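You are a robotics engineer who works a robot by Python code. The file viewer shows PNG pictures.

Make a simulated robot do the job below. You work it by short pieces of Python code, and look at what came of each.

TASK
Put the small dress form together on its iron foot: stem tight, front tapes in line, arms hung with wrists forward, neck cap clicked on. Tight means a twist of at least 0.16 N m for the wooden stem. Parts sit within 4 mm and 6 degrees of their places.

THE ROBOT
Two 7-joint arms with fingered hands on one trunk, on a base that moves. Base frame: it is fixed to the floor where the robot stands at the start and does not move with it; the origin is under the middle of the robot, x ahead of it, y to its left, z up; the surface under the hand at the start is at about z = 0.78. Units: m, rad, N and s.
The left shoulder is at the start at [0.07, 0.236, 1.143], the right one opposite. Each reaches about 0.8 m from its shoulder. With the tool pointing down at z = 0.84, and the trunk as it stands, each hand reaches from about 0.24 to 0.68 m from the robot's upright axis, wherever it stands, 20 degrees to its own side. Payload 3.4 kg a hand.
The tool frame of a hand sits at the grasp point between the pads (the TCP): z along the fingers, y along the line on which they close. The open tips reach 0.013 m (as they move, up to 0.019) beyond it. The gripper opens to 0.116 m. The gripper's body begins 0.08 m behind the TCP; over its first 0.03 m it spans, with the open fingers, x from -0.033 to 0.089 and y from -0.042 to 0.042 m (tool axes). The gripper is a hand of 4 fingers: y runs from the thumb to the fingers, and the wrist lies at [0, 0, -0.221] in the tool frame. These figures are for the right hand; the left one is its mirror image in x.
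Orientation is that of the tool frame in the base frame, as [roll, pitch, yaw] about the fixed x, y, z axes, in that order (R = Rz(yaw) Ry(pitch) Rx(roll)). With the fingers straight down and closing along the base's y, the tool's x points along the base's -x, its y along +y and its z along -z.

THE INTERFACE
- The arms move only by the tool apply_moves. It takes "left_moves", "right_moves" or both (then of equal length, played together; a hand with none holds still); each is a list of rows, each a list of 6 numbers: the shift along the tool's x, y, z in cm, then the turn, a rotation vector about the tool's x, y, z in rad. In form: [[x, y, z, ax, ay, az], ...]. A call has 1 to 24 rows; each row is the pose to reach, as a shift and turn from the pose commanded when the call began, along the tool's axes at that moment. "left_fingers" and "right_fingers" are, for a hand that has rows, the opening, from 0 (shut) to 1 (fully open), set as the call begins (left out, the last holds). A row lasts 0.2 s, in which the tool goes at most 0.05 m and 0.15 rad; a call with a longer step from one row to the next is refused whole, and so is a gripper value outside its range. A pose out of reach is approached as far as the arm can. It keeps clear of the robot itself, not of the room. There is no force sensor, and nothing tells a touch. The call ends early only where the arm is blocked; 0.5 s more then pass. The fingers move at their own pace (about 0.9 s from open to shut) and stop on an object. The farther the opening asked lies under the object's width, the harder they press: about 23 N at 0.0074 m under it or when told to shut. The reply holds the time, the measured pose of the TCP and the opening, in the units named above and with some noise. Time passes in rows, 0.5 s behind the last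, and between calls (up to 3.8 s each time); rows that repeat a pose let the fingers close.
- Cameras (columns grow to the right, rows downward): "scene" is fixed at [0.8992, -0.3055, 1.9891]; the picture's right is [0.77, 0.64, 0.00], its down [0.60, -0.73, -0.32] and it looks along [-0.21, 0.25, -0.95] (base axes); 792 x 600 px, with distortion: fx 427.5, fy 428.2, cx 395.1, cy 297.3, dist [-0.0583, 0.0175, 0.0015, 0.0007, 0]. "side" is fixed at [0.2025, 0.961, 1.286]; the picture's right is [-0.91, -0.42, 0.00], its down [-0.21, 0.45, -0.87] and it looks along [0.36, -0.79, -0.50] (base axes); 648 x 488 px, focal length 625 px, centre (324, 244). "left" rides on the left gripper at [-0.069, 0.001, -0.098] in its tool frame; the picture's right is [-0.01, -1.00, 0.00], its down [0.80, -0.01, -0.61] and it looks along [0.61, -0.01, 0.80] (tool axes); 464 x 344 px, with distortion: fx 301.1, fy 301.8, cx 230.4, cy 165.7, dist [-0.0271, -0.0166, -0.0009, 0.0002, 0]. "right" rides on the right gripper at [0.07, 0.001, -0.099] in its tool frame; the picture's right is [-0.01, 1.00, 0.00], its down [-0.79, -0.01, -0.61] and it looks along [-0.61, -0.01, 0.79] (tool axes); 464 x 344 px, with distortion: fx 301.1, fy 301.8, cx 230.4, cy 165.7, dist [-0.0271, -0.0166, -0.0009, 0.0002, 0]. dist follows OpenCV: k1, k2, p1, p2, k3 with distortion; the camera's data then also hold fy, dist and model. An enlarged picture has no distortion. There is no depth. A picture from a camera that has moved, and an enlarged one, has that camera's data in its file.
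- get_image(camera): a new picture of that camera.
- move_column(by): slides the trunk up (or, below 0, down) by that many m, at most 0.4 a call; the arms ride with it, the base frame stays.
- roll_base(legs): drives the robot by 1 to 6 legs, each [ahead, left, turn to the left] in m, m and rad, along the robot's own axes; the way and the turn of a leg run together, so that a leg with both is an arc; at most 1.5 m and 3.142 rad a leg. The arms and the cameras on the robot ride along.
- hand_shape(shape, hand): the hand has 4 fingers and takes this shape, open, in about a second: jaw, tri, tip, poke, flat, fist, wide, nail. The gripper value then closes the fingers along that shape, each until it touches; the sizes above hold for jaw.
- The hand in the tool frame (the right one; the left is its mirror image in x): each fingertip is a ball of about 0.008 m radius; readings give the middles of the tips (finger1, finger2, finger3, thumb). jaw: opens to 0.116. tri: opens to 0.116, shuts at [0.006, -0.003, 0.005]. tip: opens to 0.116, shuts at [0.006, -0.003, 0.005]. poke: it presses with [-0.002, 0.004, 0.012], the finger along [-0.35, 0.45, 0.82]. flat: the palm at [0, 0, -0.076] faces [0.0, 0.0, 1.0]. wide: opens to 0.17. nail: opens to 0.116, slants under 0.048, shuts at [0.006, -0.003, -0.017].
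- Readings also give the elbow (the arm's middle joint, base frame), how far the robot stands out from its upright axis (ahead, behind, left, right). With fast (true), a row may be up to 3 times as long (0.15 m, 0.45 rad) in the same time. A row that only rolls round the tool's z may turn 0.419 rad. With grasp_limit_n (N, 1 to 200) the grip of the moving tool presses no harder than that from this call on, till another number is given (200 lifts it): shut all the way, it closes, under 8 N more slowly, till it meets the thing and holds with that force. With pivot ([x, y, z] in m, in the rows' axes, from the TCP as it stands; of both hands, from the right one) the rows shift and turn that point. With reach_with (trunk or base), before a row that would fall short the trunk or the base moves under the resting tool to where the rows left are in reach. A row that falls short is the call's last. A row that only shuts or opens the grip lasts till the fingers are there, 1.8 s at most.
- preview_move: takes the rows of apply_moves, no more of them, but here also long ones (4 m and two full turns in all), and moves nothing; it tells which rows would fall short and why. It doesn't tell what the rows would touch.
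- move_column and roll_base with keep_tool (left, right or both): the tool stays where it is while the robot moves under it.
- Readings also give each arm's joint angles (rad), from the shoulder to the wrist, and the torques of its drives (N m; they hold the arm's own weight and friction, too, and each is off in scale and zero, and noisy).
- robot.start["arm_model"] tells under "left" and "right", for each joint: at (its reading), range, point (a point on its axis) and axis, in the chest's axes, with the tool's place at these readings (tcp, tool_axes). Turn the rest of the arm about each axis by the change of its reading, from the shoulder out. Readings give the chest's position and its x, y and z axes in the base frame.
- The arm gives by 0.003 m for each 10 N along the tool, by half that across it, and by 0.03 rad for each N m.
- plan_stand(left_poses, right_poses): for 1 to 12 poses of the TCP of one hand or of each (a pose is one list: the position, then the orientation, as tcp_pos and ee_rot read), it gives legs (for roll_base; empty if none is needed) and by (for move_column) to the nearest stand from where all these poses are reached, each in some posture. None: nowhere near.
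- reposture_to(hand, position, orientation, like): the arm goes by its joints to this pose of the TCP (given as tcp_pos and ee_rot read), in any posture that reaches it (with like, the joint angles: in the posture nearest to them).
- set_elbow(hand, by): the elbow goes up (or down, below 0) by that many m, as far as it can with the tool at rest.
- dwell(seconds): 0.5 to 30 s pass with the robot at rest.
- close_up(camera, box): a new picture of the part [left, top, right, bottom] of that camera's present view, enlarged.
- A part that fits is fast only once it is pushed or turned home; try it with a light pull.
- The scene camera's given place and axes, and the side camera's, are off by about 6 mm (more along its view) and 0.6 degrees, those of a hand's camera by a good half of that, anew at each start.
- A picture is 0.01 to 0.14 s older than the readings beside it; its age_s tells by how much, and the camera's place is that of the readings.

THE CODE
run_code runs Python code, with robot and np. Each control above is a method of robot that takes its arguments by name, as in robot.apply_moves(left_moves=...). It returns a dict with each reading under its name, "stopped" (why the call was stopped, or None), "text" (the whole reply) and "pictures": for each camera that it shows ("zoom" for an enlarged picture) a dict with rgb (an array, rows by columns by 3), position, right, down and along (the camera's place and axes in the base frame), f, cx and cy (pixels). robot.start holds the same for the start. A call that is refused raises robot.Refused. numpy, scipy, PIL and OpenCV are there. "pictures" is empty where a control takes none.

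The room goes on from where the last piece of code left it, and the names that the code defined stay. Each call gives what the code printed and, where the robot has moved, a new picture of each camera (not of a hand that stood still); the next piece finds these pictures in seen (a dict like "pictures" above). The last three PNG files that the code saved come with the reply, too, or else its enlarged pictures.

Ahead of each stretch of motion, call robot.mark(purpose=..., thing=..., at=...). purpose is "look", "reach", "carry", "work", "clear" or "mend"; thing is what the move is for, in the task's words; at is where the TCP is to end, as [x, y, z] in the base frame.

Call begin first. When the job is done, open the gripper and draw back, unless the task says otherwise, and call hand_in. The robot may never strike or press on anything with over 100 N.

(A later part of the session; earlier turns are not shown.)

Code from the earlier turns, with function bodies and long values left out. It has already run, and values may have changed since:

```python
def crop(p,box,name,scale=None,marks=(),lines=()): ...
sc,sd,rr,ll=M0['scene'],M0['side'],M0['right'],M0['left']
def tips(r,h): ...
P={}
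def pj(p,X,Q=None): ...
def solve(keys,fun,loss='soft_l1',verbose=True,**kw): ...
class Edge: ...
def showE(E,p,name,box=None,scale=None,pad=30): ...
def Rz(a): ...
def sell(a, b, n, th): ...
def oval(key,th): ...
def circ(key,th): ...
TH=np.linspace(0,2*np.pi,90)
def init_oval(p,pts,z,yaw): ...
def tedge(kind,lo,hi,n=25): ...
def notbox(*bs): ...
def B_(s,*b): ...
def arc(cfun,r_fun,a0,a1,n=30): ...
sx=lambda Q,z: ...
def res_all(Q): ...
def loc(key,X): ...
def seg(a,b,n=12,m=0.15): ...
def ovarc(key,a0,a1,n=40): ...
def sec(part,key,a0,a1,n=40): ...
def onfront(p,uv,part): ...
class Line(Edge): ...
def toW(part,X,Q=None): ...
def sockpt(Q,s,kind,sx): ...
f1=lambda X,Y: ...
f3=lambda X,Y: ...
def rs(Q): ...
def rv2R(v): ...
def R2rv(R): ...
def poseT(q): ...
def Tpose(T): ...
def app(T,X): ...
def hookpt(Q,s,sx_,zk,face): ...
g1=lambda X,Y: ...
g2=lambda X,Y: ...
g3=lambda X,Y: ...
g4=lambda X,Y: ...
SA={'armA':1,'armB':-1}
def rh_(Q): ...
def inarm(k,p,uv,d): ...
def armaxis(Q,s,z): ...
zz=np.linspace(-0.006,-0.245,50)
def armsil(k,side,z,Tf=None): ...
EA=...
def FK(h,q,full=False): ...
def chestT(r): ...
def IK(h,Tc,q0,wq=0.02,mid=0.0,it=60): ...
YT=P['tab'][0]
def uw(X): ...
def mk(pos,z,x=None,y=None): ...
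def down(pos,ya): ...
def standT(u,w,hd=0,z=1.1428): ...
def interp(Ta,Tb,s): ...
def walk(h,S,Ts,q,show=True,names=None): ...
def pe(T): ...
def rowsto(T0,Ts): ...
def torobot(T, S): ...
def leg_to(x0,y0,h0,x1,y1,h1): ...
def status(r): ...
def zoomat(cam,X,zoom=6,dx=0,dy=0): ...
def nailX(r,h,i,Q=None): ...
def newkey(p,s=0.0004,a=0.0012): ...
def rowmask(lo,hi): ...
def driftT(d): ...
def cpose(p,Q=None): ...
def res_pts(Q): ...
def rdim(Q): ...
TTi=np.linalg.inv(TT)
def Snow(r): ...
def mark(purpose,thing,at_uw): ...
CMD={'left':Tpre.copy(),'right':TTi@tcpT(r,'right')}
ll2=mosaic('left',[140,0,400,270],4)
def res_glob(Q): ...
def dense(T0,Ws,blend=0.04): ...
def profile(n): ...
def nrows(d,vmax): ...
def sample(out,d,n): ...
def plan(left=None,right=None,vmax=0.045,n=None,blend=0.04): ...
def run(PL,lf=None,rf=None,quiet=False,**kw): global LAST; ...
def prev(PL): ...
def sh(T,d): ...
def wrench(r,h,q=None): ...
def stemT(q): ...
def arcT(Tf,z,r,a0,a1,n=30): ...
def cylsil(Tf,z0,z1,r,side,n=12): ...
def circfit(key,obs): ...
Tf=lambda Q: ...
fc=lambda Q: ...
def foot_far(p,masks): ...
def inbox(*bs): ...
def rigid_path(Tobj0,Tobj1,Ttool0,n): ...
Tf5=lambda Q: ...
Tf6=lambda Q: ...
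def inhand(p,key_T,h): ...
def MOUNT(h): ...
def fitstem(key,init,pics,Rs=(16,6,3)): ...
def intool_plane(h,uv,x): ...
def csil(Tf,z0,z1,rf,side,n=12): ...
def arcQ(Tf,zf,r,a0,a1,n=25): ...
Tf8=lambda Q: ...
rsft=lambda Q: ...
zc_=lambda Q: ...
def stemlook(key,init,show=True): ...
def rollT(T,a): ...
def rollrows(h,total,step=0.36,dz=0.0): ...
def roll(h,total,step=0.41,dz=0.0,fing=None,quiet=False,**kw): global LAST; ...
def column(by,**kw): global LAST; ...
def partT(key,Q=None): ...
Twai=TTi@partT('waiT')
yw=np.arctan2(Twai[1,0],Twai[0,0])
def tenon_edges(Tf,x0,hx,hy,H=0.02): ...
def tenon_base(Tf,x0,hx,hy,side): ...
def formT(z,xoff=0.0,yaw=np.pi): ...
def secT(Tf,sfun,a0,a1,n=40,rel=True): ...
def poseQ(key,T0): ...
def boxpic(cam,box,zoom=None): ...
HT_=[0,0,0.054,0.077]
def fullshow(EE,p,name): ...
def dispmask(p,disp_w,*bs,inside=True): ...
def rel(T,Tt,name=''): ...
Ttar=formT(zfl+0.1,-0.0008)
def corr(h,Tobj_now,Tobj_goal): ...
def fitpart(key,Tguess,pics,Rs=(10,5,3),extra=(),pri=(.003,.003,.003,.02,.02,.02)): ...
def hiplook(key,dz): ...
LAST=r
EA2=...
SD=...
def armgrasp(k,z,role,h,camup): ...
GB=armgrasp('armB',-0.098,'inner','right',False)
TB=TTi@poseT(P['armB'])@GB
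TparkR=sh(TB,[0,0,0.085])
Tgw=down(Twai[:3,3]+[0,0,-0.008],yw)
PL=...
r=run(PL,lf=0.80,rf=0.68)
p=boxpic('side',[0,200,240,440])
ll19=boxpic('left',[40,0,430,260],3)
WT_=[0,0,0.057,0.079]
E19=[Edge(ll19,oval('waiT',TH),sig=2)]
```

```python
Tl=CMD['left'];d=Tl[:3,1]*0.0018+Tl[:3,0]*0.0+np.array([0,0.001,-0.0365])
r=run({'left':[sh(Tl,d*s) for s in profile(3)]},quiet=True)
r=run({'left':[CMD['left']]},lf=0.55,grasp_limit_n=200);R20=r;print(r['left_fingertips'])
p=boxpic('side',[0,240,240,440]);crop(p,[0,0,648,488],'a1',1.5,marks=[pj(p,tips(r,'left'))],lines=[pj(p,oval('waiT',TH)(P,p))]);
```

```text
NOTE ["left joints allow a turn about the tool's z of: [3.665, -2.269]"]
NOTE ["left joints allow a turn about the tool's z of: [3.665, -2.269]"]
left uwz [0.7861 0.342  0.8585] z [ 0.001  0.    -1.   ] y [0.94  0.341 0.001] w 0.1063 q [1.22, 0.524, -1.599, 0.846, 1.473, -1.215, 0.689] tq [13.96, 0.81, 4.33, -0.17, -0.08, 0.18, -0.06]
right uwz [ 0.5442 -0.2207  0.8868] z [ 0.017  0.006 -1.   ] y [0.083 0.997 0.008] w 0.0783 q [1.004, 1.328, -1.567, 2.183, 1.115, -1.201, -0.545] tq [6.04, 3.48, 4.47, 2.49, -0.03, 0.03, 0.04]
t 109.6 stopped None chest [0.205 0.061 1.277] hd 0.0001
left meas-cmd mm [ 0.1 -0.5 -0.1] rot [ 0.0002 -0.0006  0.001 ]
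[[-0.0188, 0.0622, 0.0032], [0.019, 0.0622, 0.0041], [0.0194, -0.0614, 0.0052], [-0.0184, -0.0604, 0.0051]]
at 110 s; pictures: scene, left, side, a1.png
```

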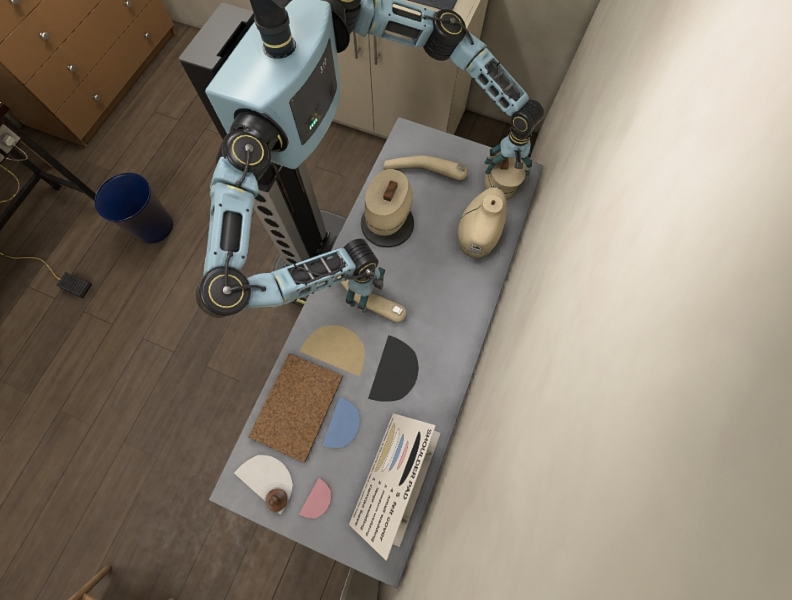

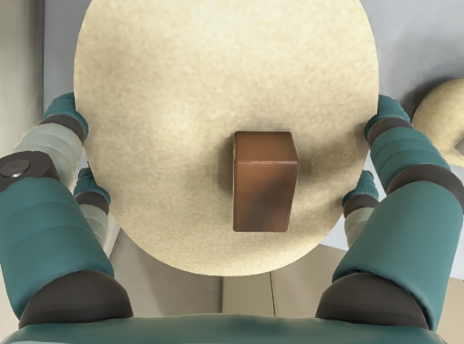

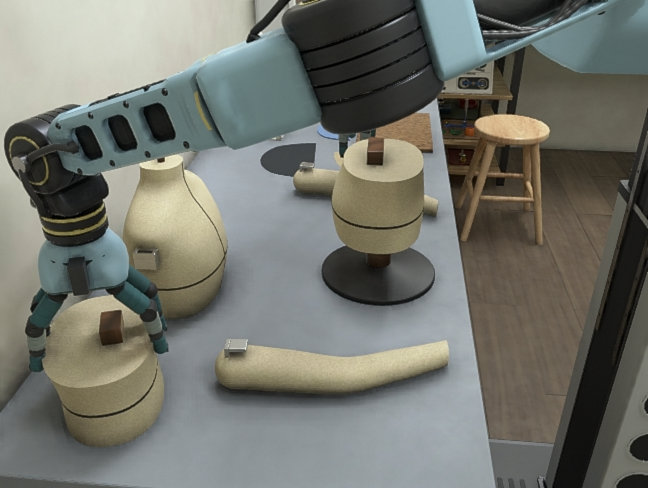

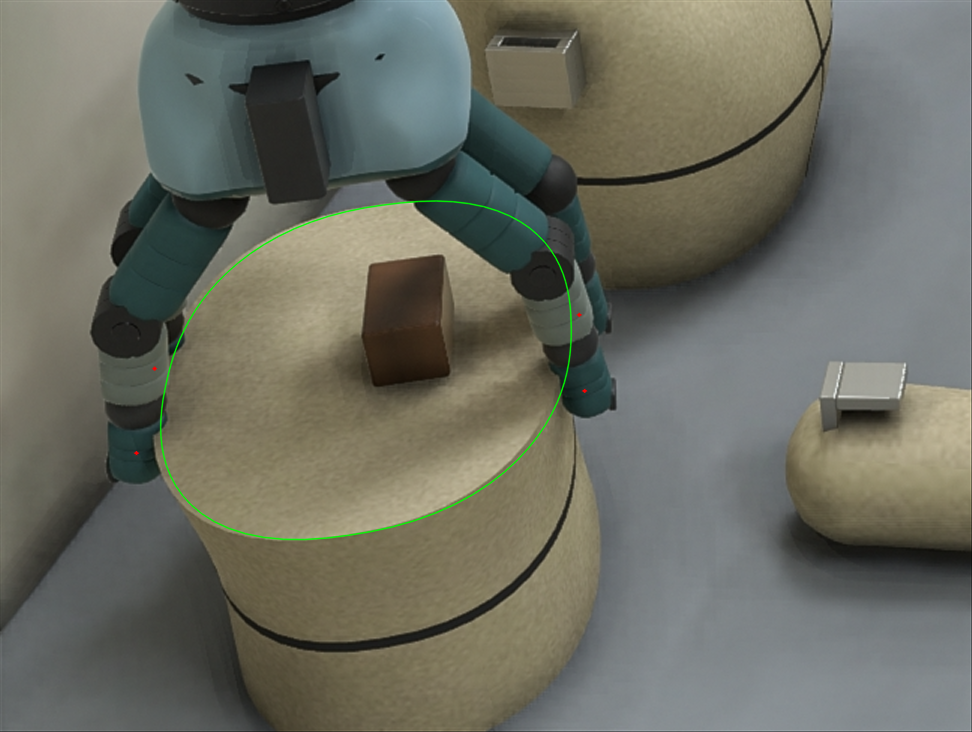

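```python
sdx=boxpic('side',[310,120,450,275],5);scx=boxpic('scene',[325,150,457,250])
TfH,EE=fitpart('hipF',Ttar,[(sdx,[(Edge,HT_,-105,105,None),(Line,P['hipR'],-75,75,None),(Edge,P['hipB2'],-70,70,None)]),(scx,[(Edge,HT_,0,360,None),(Line,P['hipR'],-75,75,None)])])
rel(TfH(P),Ttar,'hip');fullshow(EE,scx,'a1')
ll20=boxpic('left',[50,0,410,300],3);sd20=boxpic('side',[20,280,200,460],4)
TfW,EE=fitpart('wai20',Twai,[(ll20,[(Edge,WT_,0,360,notbox((0,230,130,640),(950,230,1100,640)))]),(sd20,[(Edge,WT_,-60,60,None),(Line,P['waiR'],-75,75,None),(Edge,P['waiB'],-70,70,None)])],Rs=(16,6,3))
rel(TfW(P),Twai,'waist');fullshow(EE,ll20,'a2');fullshow(EE,sd20,'a3')
print(inhand(ll20,TfW(P),'left'))
```

```text
rms 0.35 n 236
sd [0.0001 0.0001 0.0001 0.0018 0.0013 0.0028] [(52, 0.21), (31, 0.16), (35, 0.51), (90, 0.2), (22, 1.48)]
hip offset mm [-0.28 -0.19 -0.15] rot [-0.0008 -0.0013  0.0041]
rms 0.3 n 150
sd [0.0005 0.0004 0.0006 0.0018 0.0019 0.0057] [(44, 0.85), (29, 0.68), (30, 0.18), (35, 0.31)]
waist offset mm [1.72 0.56 0.16] rot [-0.0016 -0.0016 -0.0012]
[[-0.0021  1.      0.0019  0.0014]
 [ 1.      0.0021 -0.0007 -0.0007]
 [-0.0007  0.0019 -1.     -0.0044]
 [ 0.      0.      0.      1.    ]]
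at 110 s; pictures: a1.png, a2.png, a3.png
```

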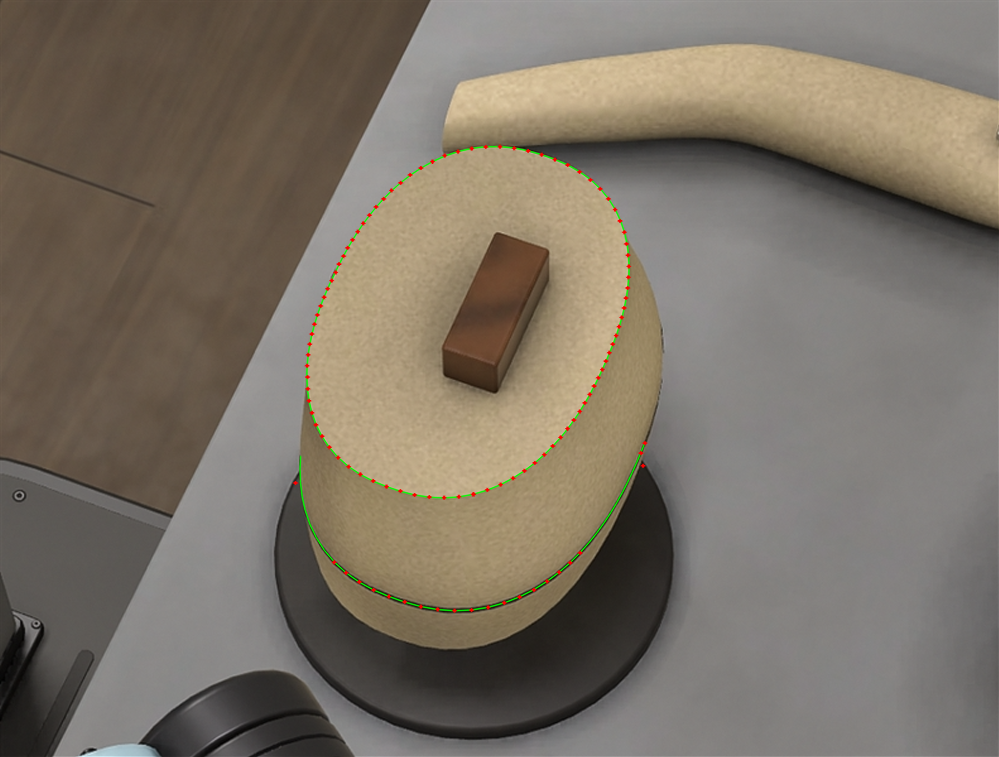

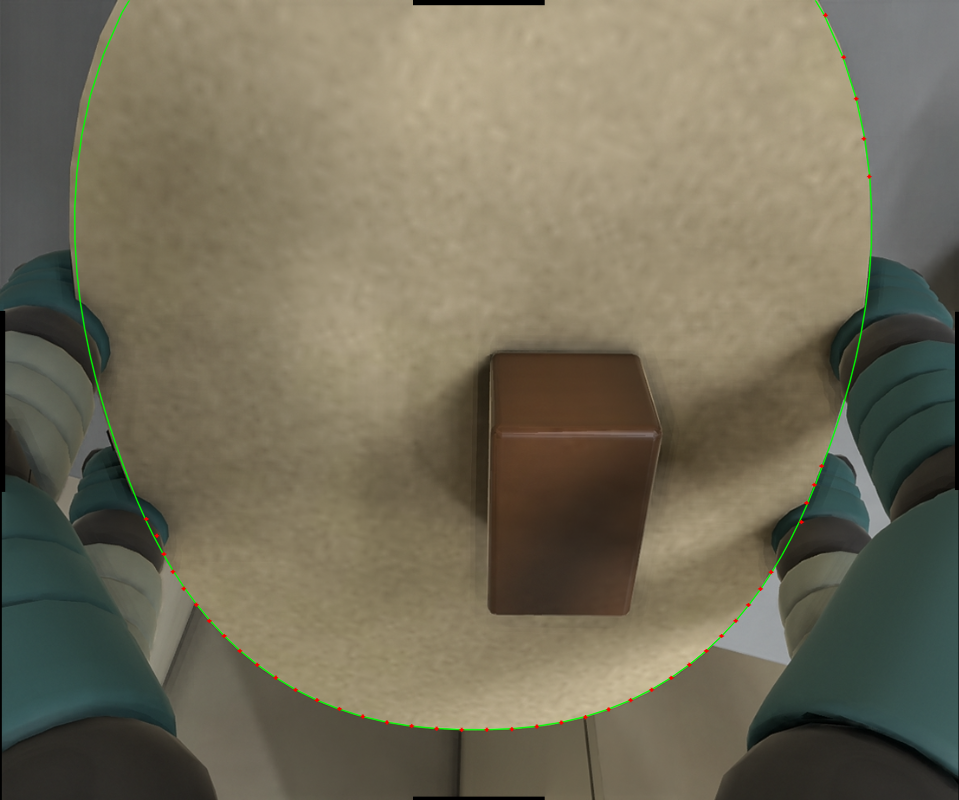

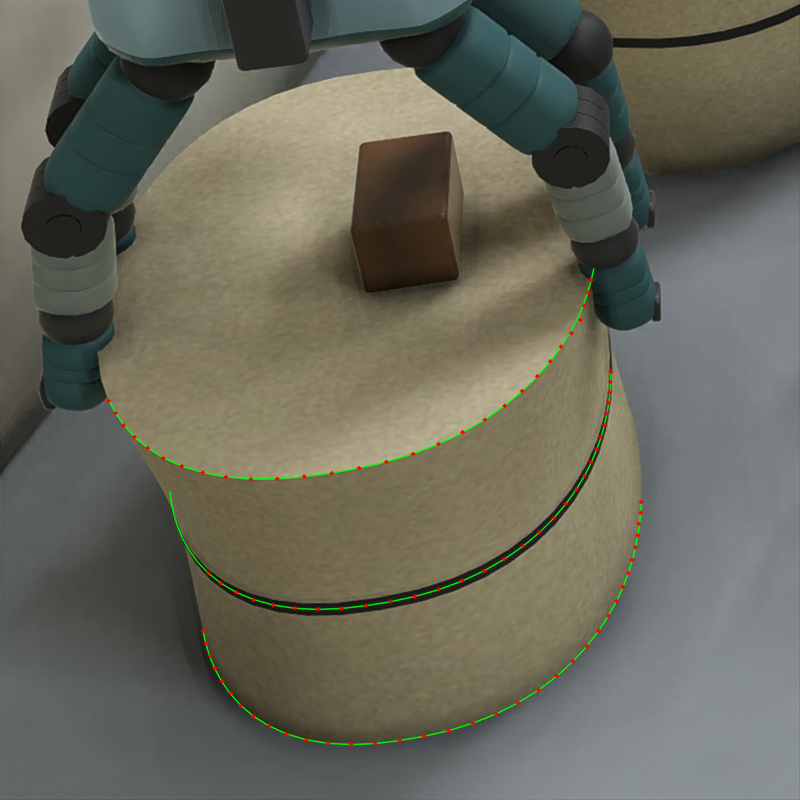

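```python
HipF=TTi@TfH(P);yF=np.pi+0.004
AXF=app(HipF,[0.0008,0,0]);AX=AXF[:2].copy();print(AXF)
ZH=AXF[2]
TtarW=formT(ZH+0.085,0.0022,yF)
Gw=np.linalg.inv(TTi@TfW(P))@CMD['left']
ThovW=sh(TtarW,[0,0,0.034])@Gw
def downpath(h,pts,dyaw,Tend,n,s0=0.12,s1=0.92,blend=0.06):
    T0=CMD[h];W=[]
    for q in list(pts)+[Tend[:3,3]]:
        T=T0.copy();T[:3,3]=q;W.append(T)
    o,d=dense(T0,W,blend);Ts=sample(o,d,n);out=[]
    res=R2rv(Tend[:3,:3]@(Rz(dyaw)@T0[:3,:3]).T)
    for T,s in zip(Ts,profile(n)):
        x=np.clip((s-s0)/(s1-s0),0,1);x=0.65*x+0.35*x*x*(3-2*x)
        T=T.copy();T[:3,:3]=rv2R(res*x)@Rz(dyaw*x)@T0[:3,:3];out.append(T)
    return out
def steps(h,Ts):
    K=[CMD[h]]+Ts;return np.round([np.linalg.norm(B[:3,3]-A[:3,3]) for A,B in zip(K[:-1],K[1:])],3).max(),np.round([np.linalg.norm(R2rv(A[:3,:3].T@B[:3,:3])) for A,B in zip(K[:-1],K[1:])],3).max()
p0=CMD['left'][:3,3]
Ts=downpath('left',[p0+[-0.005,0,0.09],[0.65,0.26,ThovW[2,3]+0.012],ThovW[:3,3]+[0,0,0.012]],-3.485,ThovW,20)
print(steps('left',Ts));print(np.round([T[:3,3] for T in Ts],3).tolist());prev({'left':Ts})
mark("carry","waist part",ThovW[:3,3]-[0,0,0.034])
try:
    r=run({'left':Ts});R21=r
except robot.Refused as e: print('refused',e)
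```

```text
[0.4932 0.0471 0.9626]
(np.float64(0.032), np.float64(0.285))
[[0.785, 0.342, 0.87], [0.784, 0.342, 0.896], [0.78, 0.341, 0.927], [0.769, 0.335, 0.956], [0.752, 0.324, 0.98], [0.732, 0.312, 1.001], [0.712, 0.299, 1.022], [0.693, 0.287, 1.043], [0.673, 0.273, 1.063], [0.652, 0.255, 1.078], [0.631, 0.233, 1.087], [0.611, 0.208, 1.089], [0.593, 0.183, 1.089], [0.574, 0.158, 1.089], [0.555, 0.132, 1.089], [0.536, 0.107, 1.089], [0.517, 0.082, 1.089], [0.5, 0.058, 1.089], [0.491, 0.046, 1.084], [0.491, 0.046, 1.077]]
left hand would fall short: row 16, 17, 18, 19, 20 (row 16: joint 5, 7 at its end (1 is at the shoulder); short by 0.008 m and 1.187 rad; another posture of the arm reaches the last pose; with reach_with the robot looks for a place from which the rows are in reach)
left fingertips at the last pose, as now bent (base frame): [[0.387, 0.194, 1.073], [0.399, 0.158, 1.073], [0.516, 0.197, 1.072], [0.504, 0.232, 1.072]]
refused row 4 steps farther than a row can; nothing moved
at 110 s; pictures: scene, side
```

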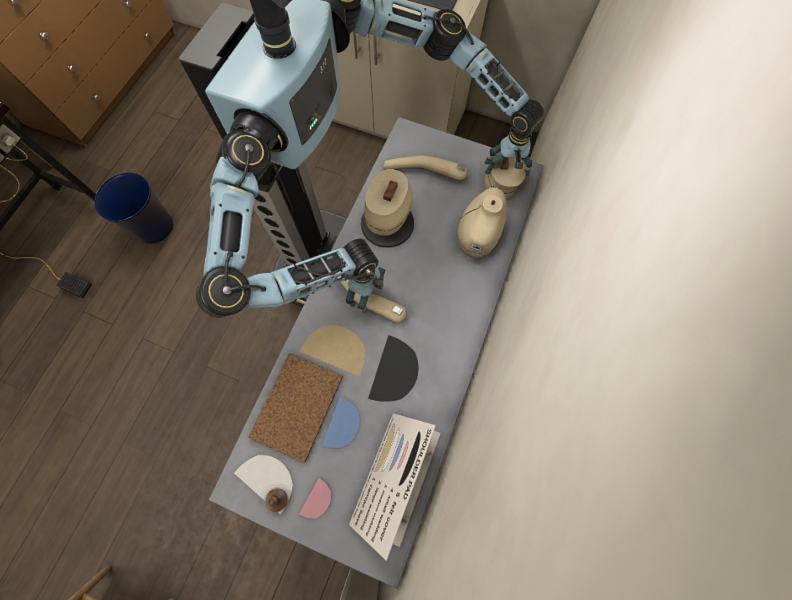

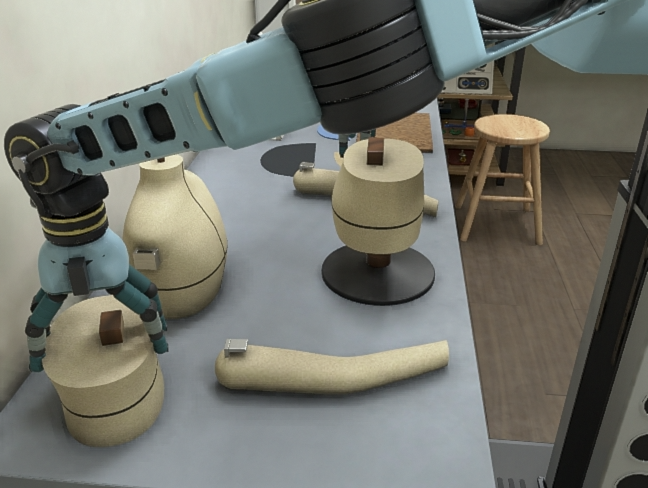

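```python
def rowsto(T0,Ts):
    out=[];last=np.zeros(3)
    for T in Ts:
        D=np.linalg.inv(T0)@T;v=R2rv(D[:3,:3]);a=np.linalg.norm(v)
        if a>1e-6:
            c=[v*(a+2*np.pi*k)/a for k in(-1,0,1)];v=min(c,key=lambda x:np.linalg.norm(x-last))
        last=v;out.append([float(x) for x in np.r_[100*D[:3,3],v]])
    return out
def prev(PL,quiet=False):
    r=robot.preview_move(**{h+'_moves':rowsto(CMD[h],Ts[::int(np.ceil(len(Ts)/23))][:-1]+[Ts[-1]]) for h,Ts in PL.items()})
    print('\n'.join(l for l in r['text'].split('\n') if 'fingertips' not in l));return 'every row is in reach' in r['text']
Tl=CMD['left']
lift=[sh(rollT(Tl,a),[-0.003*z/0.06,0,z]) for a,z in((0,0.008),(0.06,0.026),(0.18,0.046),(0.29,0.06))]
T0=lift[-1];W=[]
for q in [T0[:3,3]+[-0.03,-0.015,0.07],[0.65,0.26,ThovW[2,3]+0.012],ThovW[:3,3]+[0,0,0.012],ThovW[:3,3]]:
    T=T0.copy();T[:3,3]=q;W.append(T)
o,d=dense(T0,W,0.06);Ts=sample(o,d,24)
wv=np.ones(24);wv[0]=0.7;wv[-1]=0.3;wv[-2]=0.7;xs=np.cumsum(wv)/wv.sum();dy=-(3.485-0.29)
res=R2rv(ThovW[:3,:3]@(Rz(dy)@T0[:3,:3]).T)
for T,x in zip(Ts,xs): T[:3,:3]=rv2R(res*x)@Rz(dy*x)@T0[:3,:3]
print(steps('left',lift+Ts))
if prev({'left':lift+Ts}):
    r=run({'left':lift},quiet=True);print(r['left_width'],r['left_joint torques'])
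    pic=robot.get_image(camera='side')['pictures']['side']
    assert r['left_width']>0.1 and not r['stopped']
    r=run({'left':Ts});R21=r
```

```text
(np.float64(0.023), np.float64(0.141))
every row is in reach
NOTE ["left joints allow a turn about the tool's z of: [3.491, -2.443]"]
0.1062 [15.07, 0.69, 5.78, 0.28, 0.05, -0.13, -0.04]
NOTE ["left joints allow a turn about the tool's z of: [1.571, -4.363]"]
left uwz [0.4919 0.046  1.0782] z [ 0.002  0.004 -1.   ] y [-1.    -0.01  -0.002] w 0.1061 q [1.599, 0.278, -1.506, 2.121, 1.628, -1.621, -1.29] tq [9.7, -0.03, 6.23, -0.07, -0.11, -0.02, -0.07]
right uwz [ 0.5446 -0.2211  0.8851] z [ 0.012  0.005 -1.   ] y [0.083 0.997 0.006] w 0.0783 q [1.068, 1.326, -1.632, 2.183, 1.124, -1.19, -0.538] tq [6.67, 3.76, 4.48, 2.84, 0.06, 0.09, -0.02]
t 116.1 stopped None chest [0.204 0.06  1.275] hd 0.0001
left meas-cmd mm [ 1.2 -0.2  1.3] rot [ 0.0061 -0.0006  0.0047]
at 116 s; pictures: scene, left, side
```

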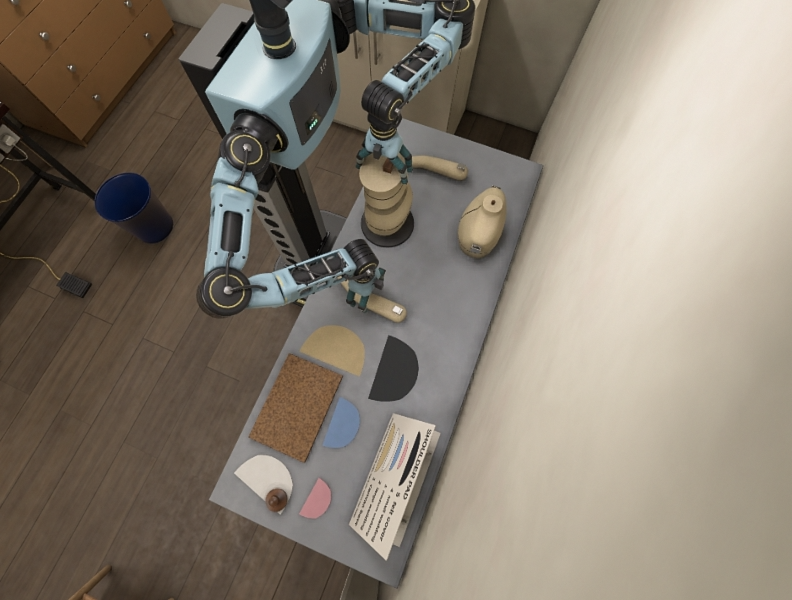

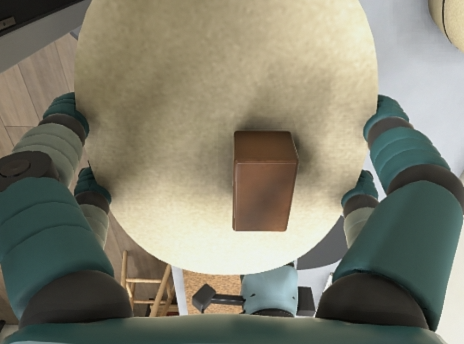

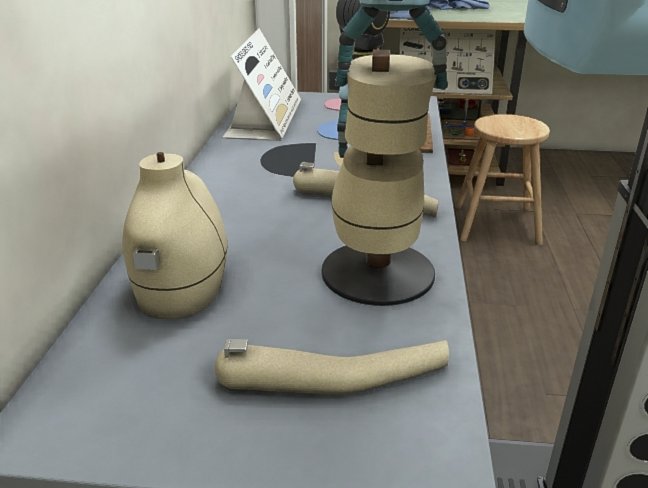

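```python
def waistlook(key,dz,Rs=(16,6,3)):
    sdx=boxpic('side',[325,40,455,200],5);scx=boxpic('scene',[320,135,452,235])
    Tf,EE=fitpart(key,sh(TtarW,[0,0,dz]),[(sdx,[(Edge,WT_,-65,65,None),(Line,P['waiR'],-75,75,None),(Edge,P['waiB'],-75,75,None)]),(scx,[(Edge,WT_,-85,50,None),(Line,P['waiR'],-70,70,None),(Edge,P['waiB'],-65,65,None)])],Rs=Rs)
    rel(Tf(P),TtarW,key);print('mortise rel. tenon',np.round(1000*(app(TTi@Tf(P),[-0.0142,0,-0.085])-app(TtarW,[-0.0142,0,-0.085])),2))
    fullshow(EE,sdx,'a1');fullshow(EE,scx,'a2');return Tf
Tf21=waistlook('wai21',0.035)
```

```text
rms 0.47 n 197
sd [0.0001 0.0001 0.0001 0.0018 0.0012 0.0031] [(30, 0.26), (30, 0.41), (36, 0.17), (33, 0.48), (30, 1.62), (32, 0.14)]
wai21 offset mm [-1.56 -2.23 35.42] rot [ 0.0047 -0.0037  0.0062]
mortise rel. tenon [-1.24 -1.74 35.48]
at 116 s; pictures: a1.png, a2.png
```

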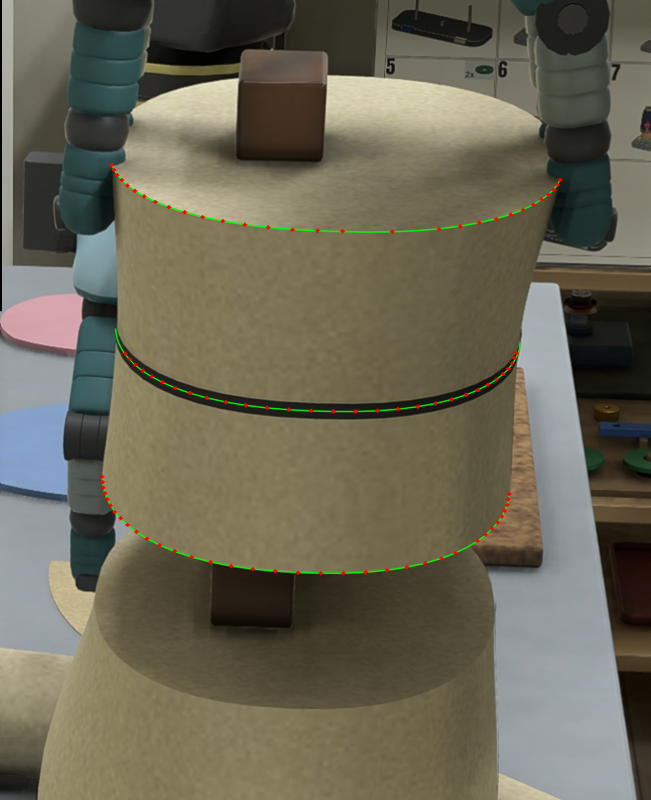

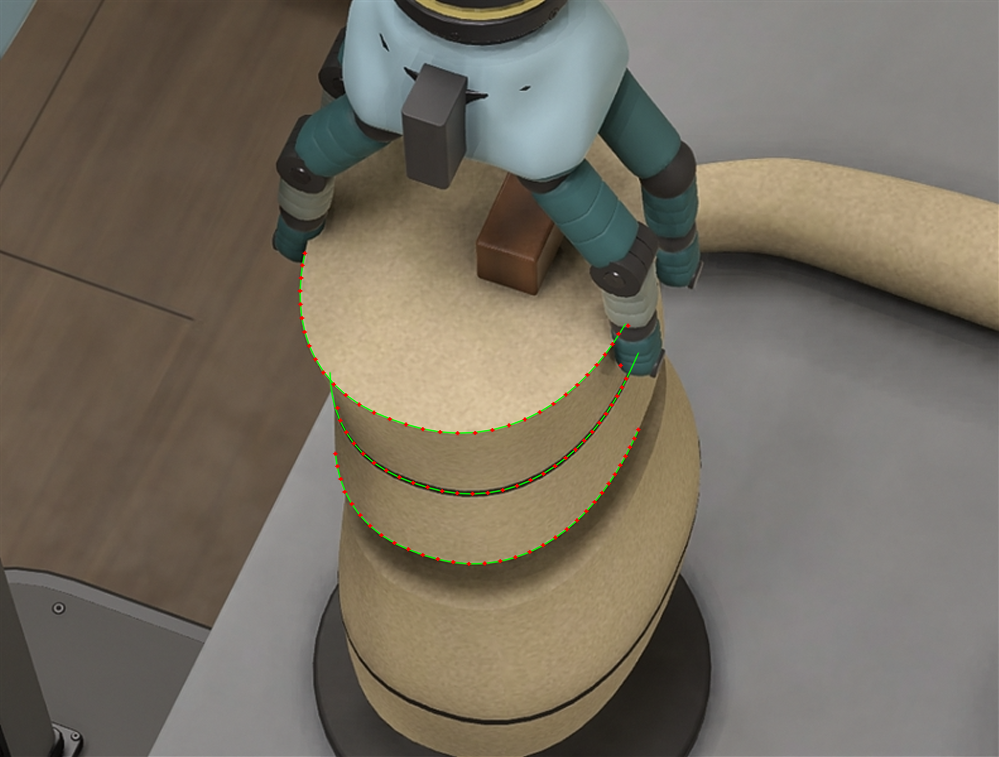

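```python
T1=corr('left',TTi@Tf21(P),sh(TtarW,[0,0,0.026]));T2=sh(T1,[0,0,-0.0100])
r=run({'left':[interp(CMD['left'],T1,0.55),T1,interp(T1,T2,0.55),interp(T1,T2,0.85),T2]});R22=r
Tf22=waistlook('wai22',0.0165)
```

```text
NOTE ["left joints allow a turn about the tool's z of: [1.571, -4.363]"]
left uwz [0.4921 0.0478 1.0596] z [-0.004 -0.01  -1.   ] y [-1.     0.002  0.004] w 0.1061 q [1.562, 0.302, -1.545, 2.135, 1.574, -1.585, -1.314] tq [9.5, 0.47, 6.18, 0.2, -0.09, -0.01, -0.08]
right uwz [ 0.5445 -0.2213  0.8852] z [ 0.014  0.005 -1.   ] y [0.083 0.997 0.007] w 0.0783 q [1.068, 1.326, -1.632, 2.183, 1.124, -1.19, -0.538] tq [6.55, 3.36, 4.6, 2.67, 0.05, 0.02, 0.0]
t 118.0 stopped None chest [0.204 0.059 1.275] hd 0.0001
left meas-cmd mm [-0.1 -0.5  2.1] rot [-0.0032  0.0008 -0.0011]
rms 0.26 n 199
sd [0.0001 0.0001 0.0001 0.0018 0.0012 0.003 ] [(31, 0.58), (30, 0.31), (37, 0.33), (33, 0.46), (30, 0.32), (32, 0.28)]
wai22 offset mm [-0.23  0.59 15.85] rot [-0.0065  0.0008 -0.0073]
mortise rel. tenon [-0.3  -0.07 15.84]
at 118 s; pictures: scene, left, side, a1.png, a2.png
```

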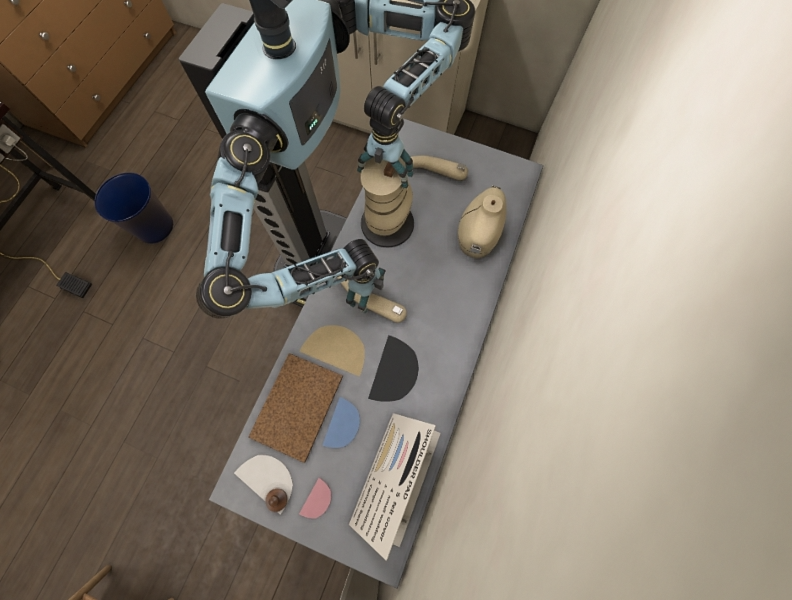

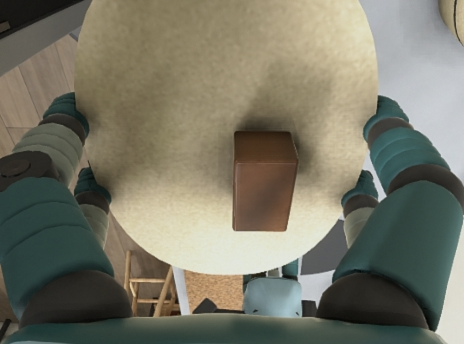

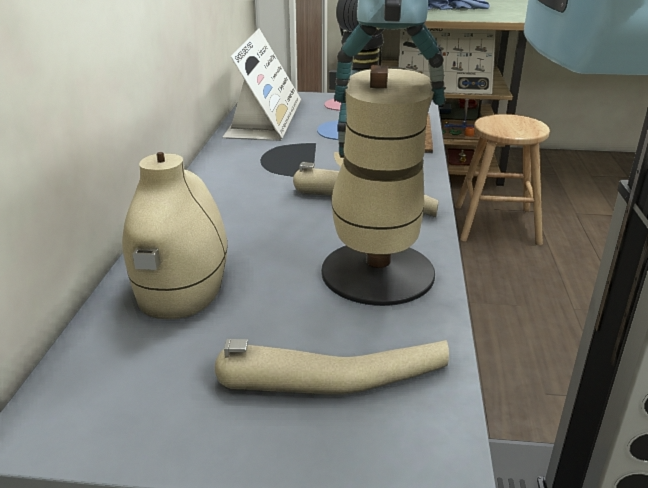

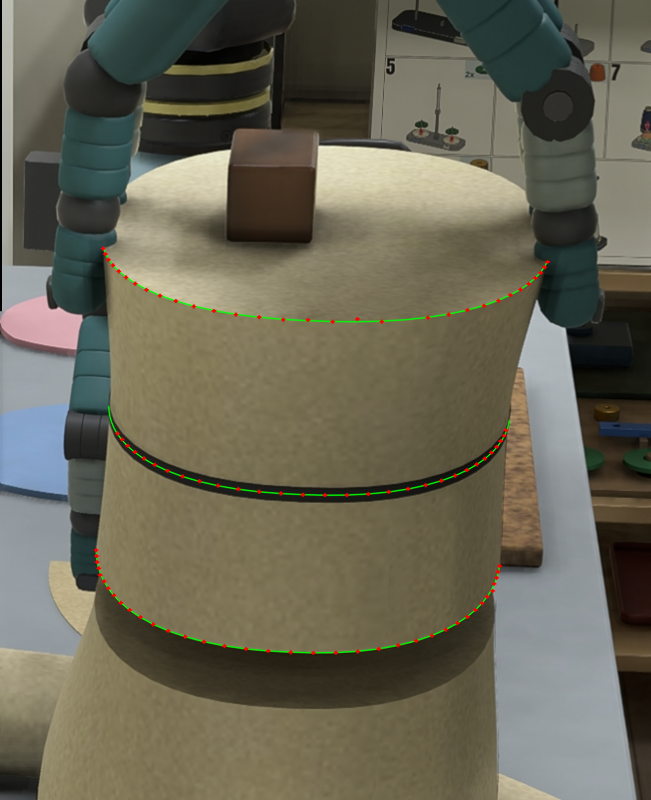

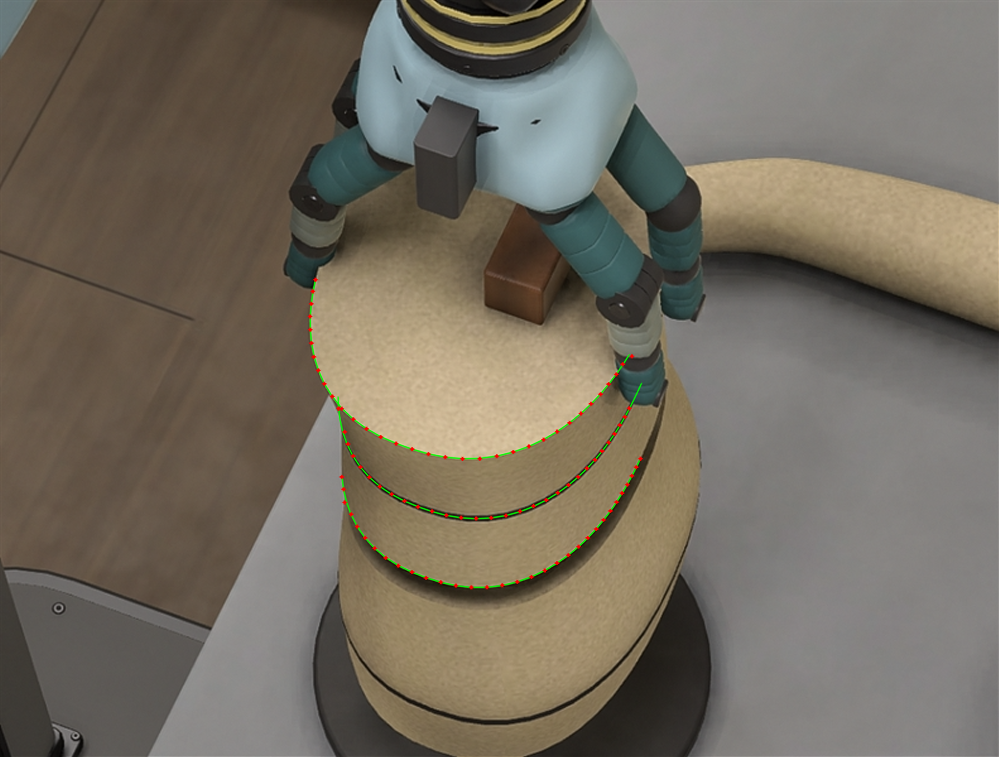

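```python
Tn=TTi@Tf22(P);Tgoal=interp(sh(Tn,[0,0,-0.01585]),TtarW,0.5);Tgoal[2,3]=TtarW[2,3]-0.0015
T2=corr('left',Tn,Tgoal)
r=run({'left':[interp(CMD['left'],T2,s) for s in profile(4)]});R23=r
Tf23=waistlook('wai23',0.0,Rs=(8,5,3))
```

```text
NOTE ["left joints allow a turn about the tool's z of: [1.571, -4.363]"]
left uwz [0.4931 0.048  1.0422] z [-0.004 -0.01  -1.   ] y [-1.     0.002  0.004] w 0.1061 q [1.536, 0.3, -1.58, 2.131, 1.531, -1.564, -1.316] tq [8.21, -0.73, 4.22, 0.01, 0.01, 0.01, -0.02]
right uwz [ 0.5443 -0.2213  0.8854] z [ 0.016  0.008 -1.   ] y [0.084 0.996 0.01 ] w 0.0783 q [1.068, 1.326, -1.632, 2.183, 1.124, -1.19, -0.539] tq [6.14, 2.92, 4.52, 2.34, 0.03, 0.09, -0.02]
t 119.0 stopped None chest [0.203 0.059 1.276] hd 0.0001
left meas-cmd mm [ 0.8 -0.   2. ] rot [-0.0064  0.0012 -0.0048]
rms 0.47 n 174
sd [0.0001 0.0001 0.0001 0.0021 0.0014 0.0033] [(30, 0.68), (30, 0.51), (25, 1.07), (33, 0.56), (30, 0.39), (20, 1.0)]
wai23 offset mm [0.33 0.45 0.07] rot [-0.0006  0.0032 -0.0044]
mortise rel. tenon [0.05 0.33 0.02]
at 119 s; pictures: scene, left, side, a1.png, a2.png
```

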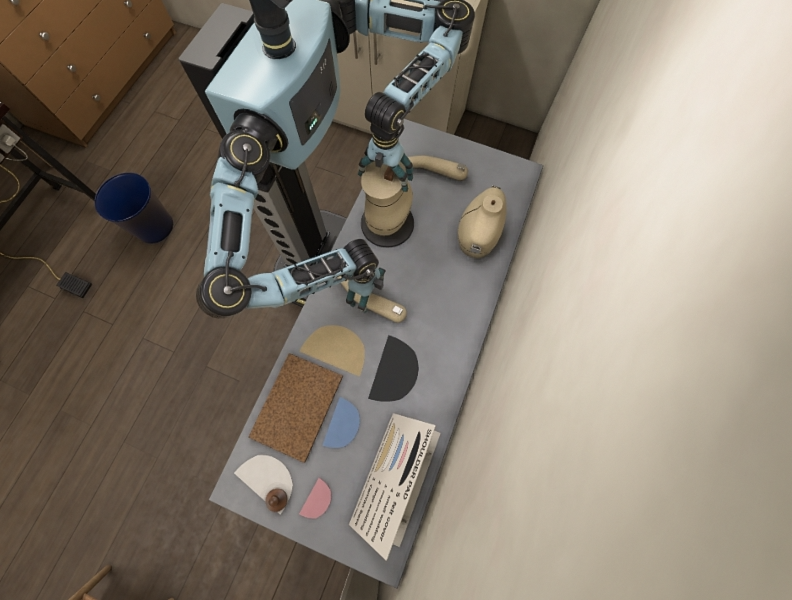

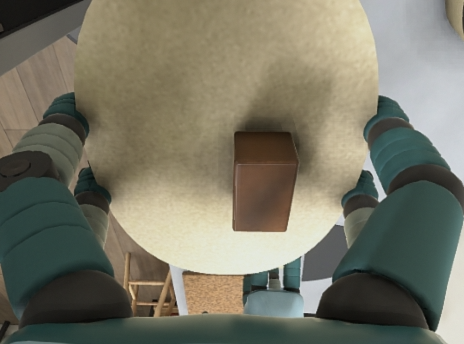

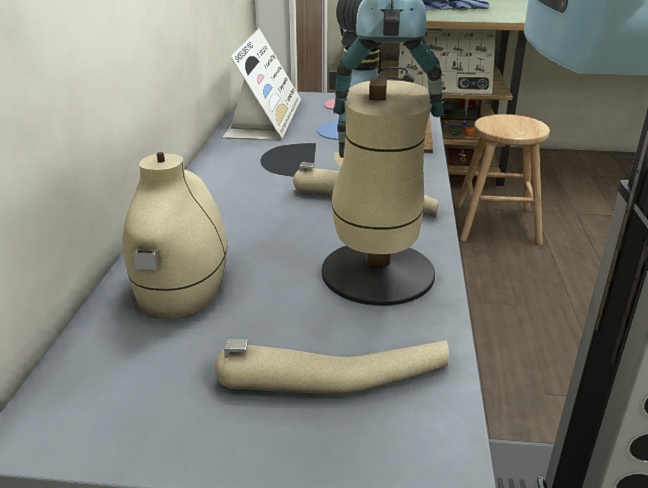

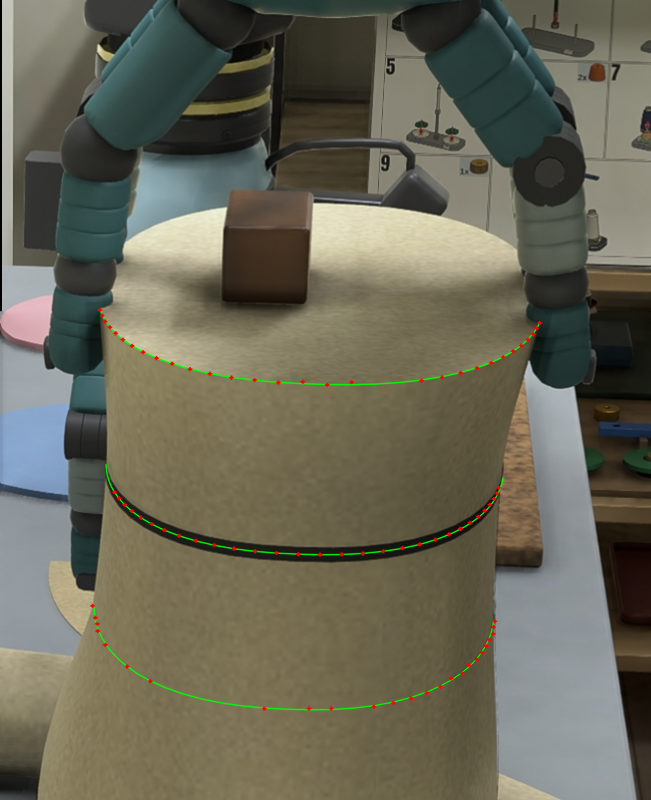

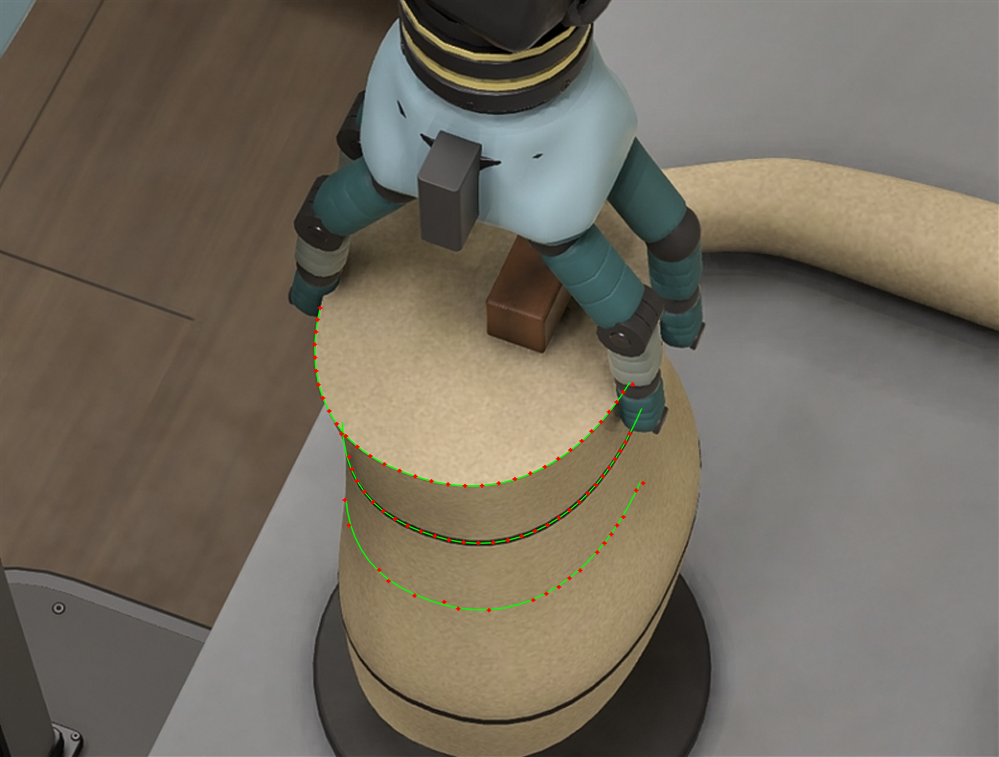

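```python
Tche=TTi@partT('neck');yc=np.arctan2(Tche[1,0],Tche[0,0]);print(Tche[:3,3],yc)
TtarC=formT(ZH+0.085+0.195,-0.0021,yF)
def hungT(k,dz=0.0,Tc=None):
    Tc=TtarC if Tc is None else Tc;T=Tc.copy();T[:3,3]=app(Tc,[P['sock'][0],SA[k]*0.105,P['sock'][1]+dz]);return T
def handT(k,u=0.70,w=0.047,z=1.17,yaw=np.pi):
    T=np.eye(4);T[:3,:3]=Rz(yaw);T[:3,3]=np.array([u,w,z])-Rz(yaw)@[0,SA[k]*0.031,0];return T
for zt in(1.33,1.38):
  S=standT(0.2056,0.0649,0,zt);print('=== trunk',zt)
  for ya,q7 in((0.0,1.85),(np.pi,-1.3)):
    camup=(ya==0.0);GR=armgrasp('armB',-0.025,'outer','left',camup)
    print('left, camera up' if camup else 'left, camera down')
    walk('left',S,[down([.4956,.047,1.274],ya),down([.4956,.047,1.24],ya),down([.4956,.047,1.30],ya),sh(handT('armB')@GR,[0,.08,0]),handT('armB')@GR,sh(hungT('armB',.03)@GR,[0.12,0.05,0]),hungT('armB',.0)@GR],np.array([1.56,0.3,-1.55,2.13,1.57,-1.58,q7]),names='hov set up pre hand way hung'.split())
  print('right');walk('right',S,[TB,sh(TB,[0.05,0,0.12]),sh(handT('armB')@GB,[0,-0.1,0]),handT('armB')@GB],np.array(LAST['right_joint angles']))
```

```text
[0.7805 0.1156 0.9733] -3.108764924820886
=== trunk 1.33
left, camera up
hov [ 2.02  0.28 -1.41  1.94  2.08 -1.66  1.71] err 0.0000 0.000 worst 0.000 elbow [0.51 0.35 1.45]
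set [ 1.98  0.29 -1.47  2.    2.02 -1.6   1.73] err 0.0000 0.000 worst 0.000 elbow [0.52 0.35 1.44]
up [ 2.13  0.29 -1.44  1.88  2.17 -1.66  1.66] err 0.0000 0.000 worst 0.000 elbow [0.5  0.35 1.48]
pre [ 0.65  0.73 -0.8   1.45  2.52 -1.1  -0.1 ] err 0.0000 0.000 worst 0.000 elbow [0.42 0.47 1.17]
hand [ 0.7   0.57 -0.88  1.46  2.43 -0.94 -0.05] err 0.0000 0.000 worst 0.000 elbow [0.44 0.43 1.16]
way [ 0.09  0.96 -0.2   1.79  2.52 -1.27 -0.02] err 0.0000 0.000 worst 0.000 elbow [0.32 0.52 1.17]
hung [-0.56  0.99  0.08  2.22  2.48 -1.07 -0.18] err 0.0000 0.000 worst 0.000 elbow [0.22 0.53 1.19]
left, camera down
hov [ 2.02  0.28 -1.41  1.94  2.08 -1.66 -1.43] err 0.0000 0.000 worst 0.000 elbow [0.51 0.35 1.45]
set [ 1.98  0.29 -1.47  2.    2.02 -1.6  -1.41] err 0.0000 0.000 worst 0.000 elbow [0.52 0.35 1.44]
up [ 2.13  0.29 -1.44  1.88  2.17 -1.66 -1.48] err 0.0000 0.000 worst 0.000 elbow [0.5  0.35 1.48]
pre [ 0.39  0.21 -0.07  1.45  1.79 -1.53 -2.96] err 0.0000 0.000 worst 0.000 elbow [0.4  0.36 1.09]
hand [ 0.39  0.02 -0.11  1.46  1.6  -1.46 -2.94] err 0.0000 0.000 worst 0.000 elbow [0.4  0.3  1.09]
way [ 0.11  0.34  0.25  1.79  1.96 -1.72 -2.81] err 0.0000 0.000 worst 0.000 elbow [0.33 0.4  1.08]
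hung [-0.36  0.14  0.32  2.22  1.88 -1.73 -2.87] err 0.0000 0.000 worst 0.000 elbow [0.2  0.35 1.07]
right
0 [ 0.86  1.04 -1.75  1.75  0.95 -0.89 -0.51] err 0.0000 0.000 worst 0.000 elbow [ 0.39 -0.39  1.22]
1 [ 1.09  1.16 -1.64  1.94  1.18 -1.17 -0.62] err 0.0000 0.000 worst 0.000 elbow [ 0.39 -0.41  1.27]
2 [ 0.42  0.12  0.17  1.16  1.61 -1.77 -2.98] err 0.0001 0.201 worst 0.050 elbow [ 0.41 -0.21  1.09]
3 [ 0.39  0.   -0.    1.23  1.57 -1.57 -2.98] err 0.0001 0.179 worst 0.047 elbow [ 0.4  -0.17  1.09]
=== trunk 1.38
left, camera up
hov [ 1.84  0.28 -1.41  2.02  1.91 -1.66  1.78] err 0.0000 0.000 worst 0.000 elbow [0.53 0.35 1.46]
set [ 1.8   0.29 -1.48  2.07  1.84 -1.6   1.79] err 0.0000 0.000 worst 0.000 elbow [0.54 0.35 1.44]
up [ 1.94  0.28 -1.41  1.98  2.   -1.66  1.75] err 0.0000 0.000 worst 0.000 elbow [0.52 0.35 1.48]
pre [ 0.61  0.66 -0.82  1.32  2.51 -1.15 -0.23] err 0.0000 0.000 worst 0.000 elbow [0.42 0.45 1.2 ]
hand [ 0.65  0.51 -0.9   1.33  2.44 -1.   -0.19] err 0.0000 0.000 worst 0.000 elbow [0.44 0.41 1.19]
way [ 0.1   0.94 -0.31  1.68  2.52 -1.29 -0.16] err 0.0000 0.000 worst 0.000 elbow [0.32 0.51 1.22]
hung [-0.48  1.01 -0.12  2.09  2.5  -1.07 -0.35] err 0.0000 0.000 worst 0.000 elbow [0.23 0.53 1.24]
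left, camera down
hov [ 1.84  0.28 -1.41  2.02  1.91 -1.66 -1.36] err 0.0000 0.000 worst 0.000 elbow [0.53 0.35 1.46]
set [ 1.8   0.29 -1.48  2.06  1.84 -1.6  -1.35] err 0.0000 0.000 worst 0.000 elbow [0.54 0.35 1.44]
up [ 1.94  0.28 -1.41  1.98  2.   -1.66 -1.39] err 0.0000 0.000 worst 0.000 elbow [0.52 0.35 1.48]
pre [ 0.37  0.06  0.09  1.32  1.61 -1.67 -2.98] err 0.0000 0.113 worst 0.028 elbow [0.4  0.32 1.14]
hand [ 0.36 -0.02 -0.07  1.33  1.57 -1.5  -2.98] err 0.0000 0.110 worst 0.027 elbow [0.4  0.29 1.14]
way [ 0.07  0.3   0.24  1.68  1.9  -1.76 -2.96] err 0.0000 0.000 worst 0.018 elbow [0.32 0.39 1.12]
hung [-0.36  0.03  0.34  2.09  1.77 -1.84 -2.98] err 0.0000 0.043 worst 0.011 elbow [0.2  0.32 1.12]
right
0 [ 0.79  0.92 -1.78  1.55  0.94 -0.79 -0.53] err 0.0000 0.000 worst 0.000 elbow [ 0.4  -0.37  1.24]
1 [ 1.02  1.08 -1.69  1.81  1.12 -1.06 -0.62] err 0.0000 0.000 worst 0.000 elbow [ 0.4 -0.4  1.3]
2 [ 0.46  0.14  0.14  0.93  1.6  -1.76 -2.98] err 0.0002 0.390 worst 0.098 elbow [ 0.42 -0.21  1.15]
3 [ 0.42  0.   -0.    1.02  1.57 -1.57 -2.98] err 0.0002 0.359 worst 0.093 elbow [ 0.41 -0.17  1.14]
at 119 s; pictures: none, as the robot has not moved
```

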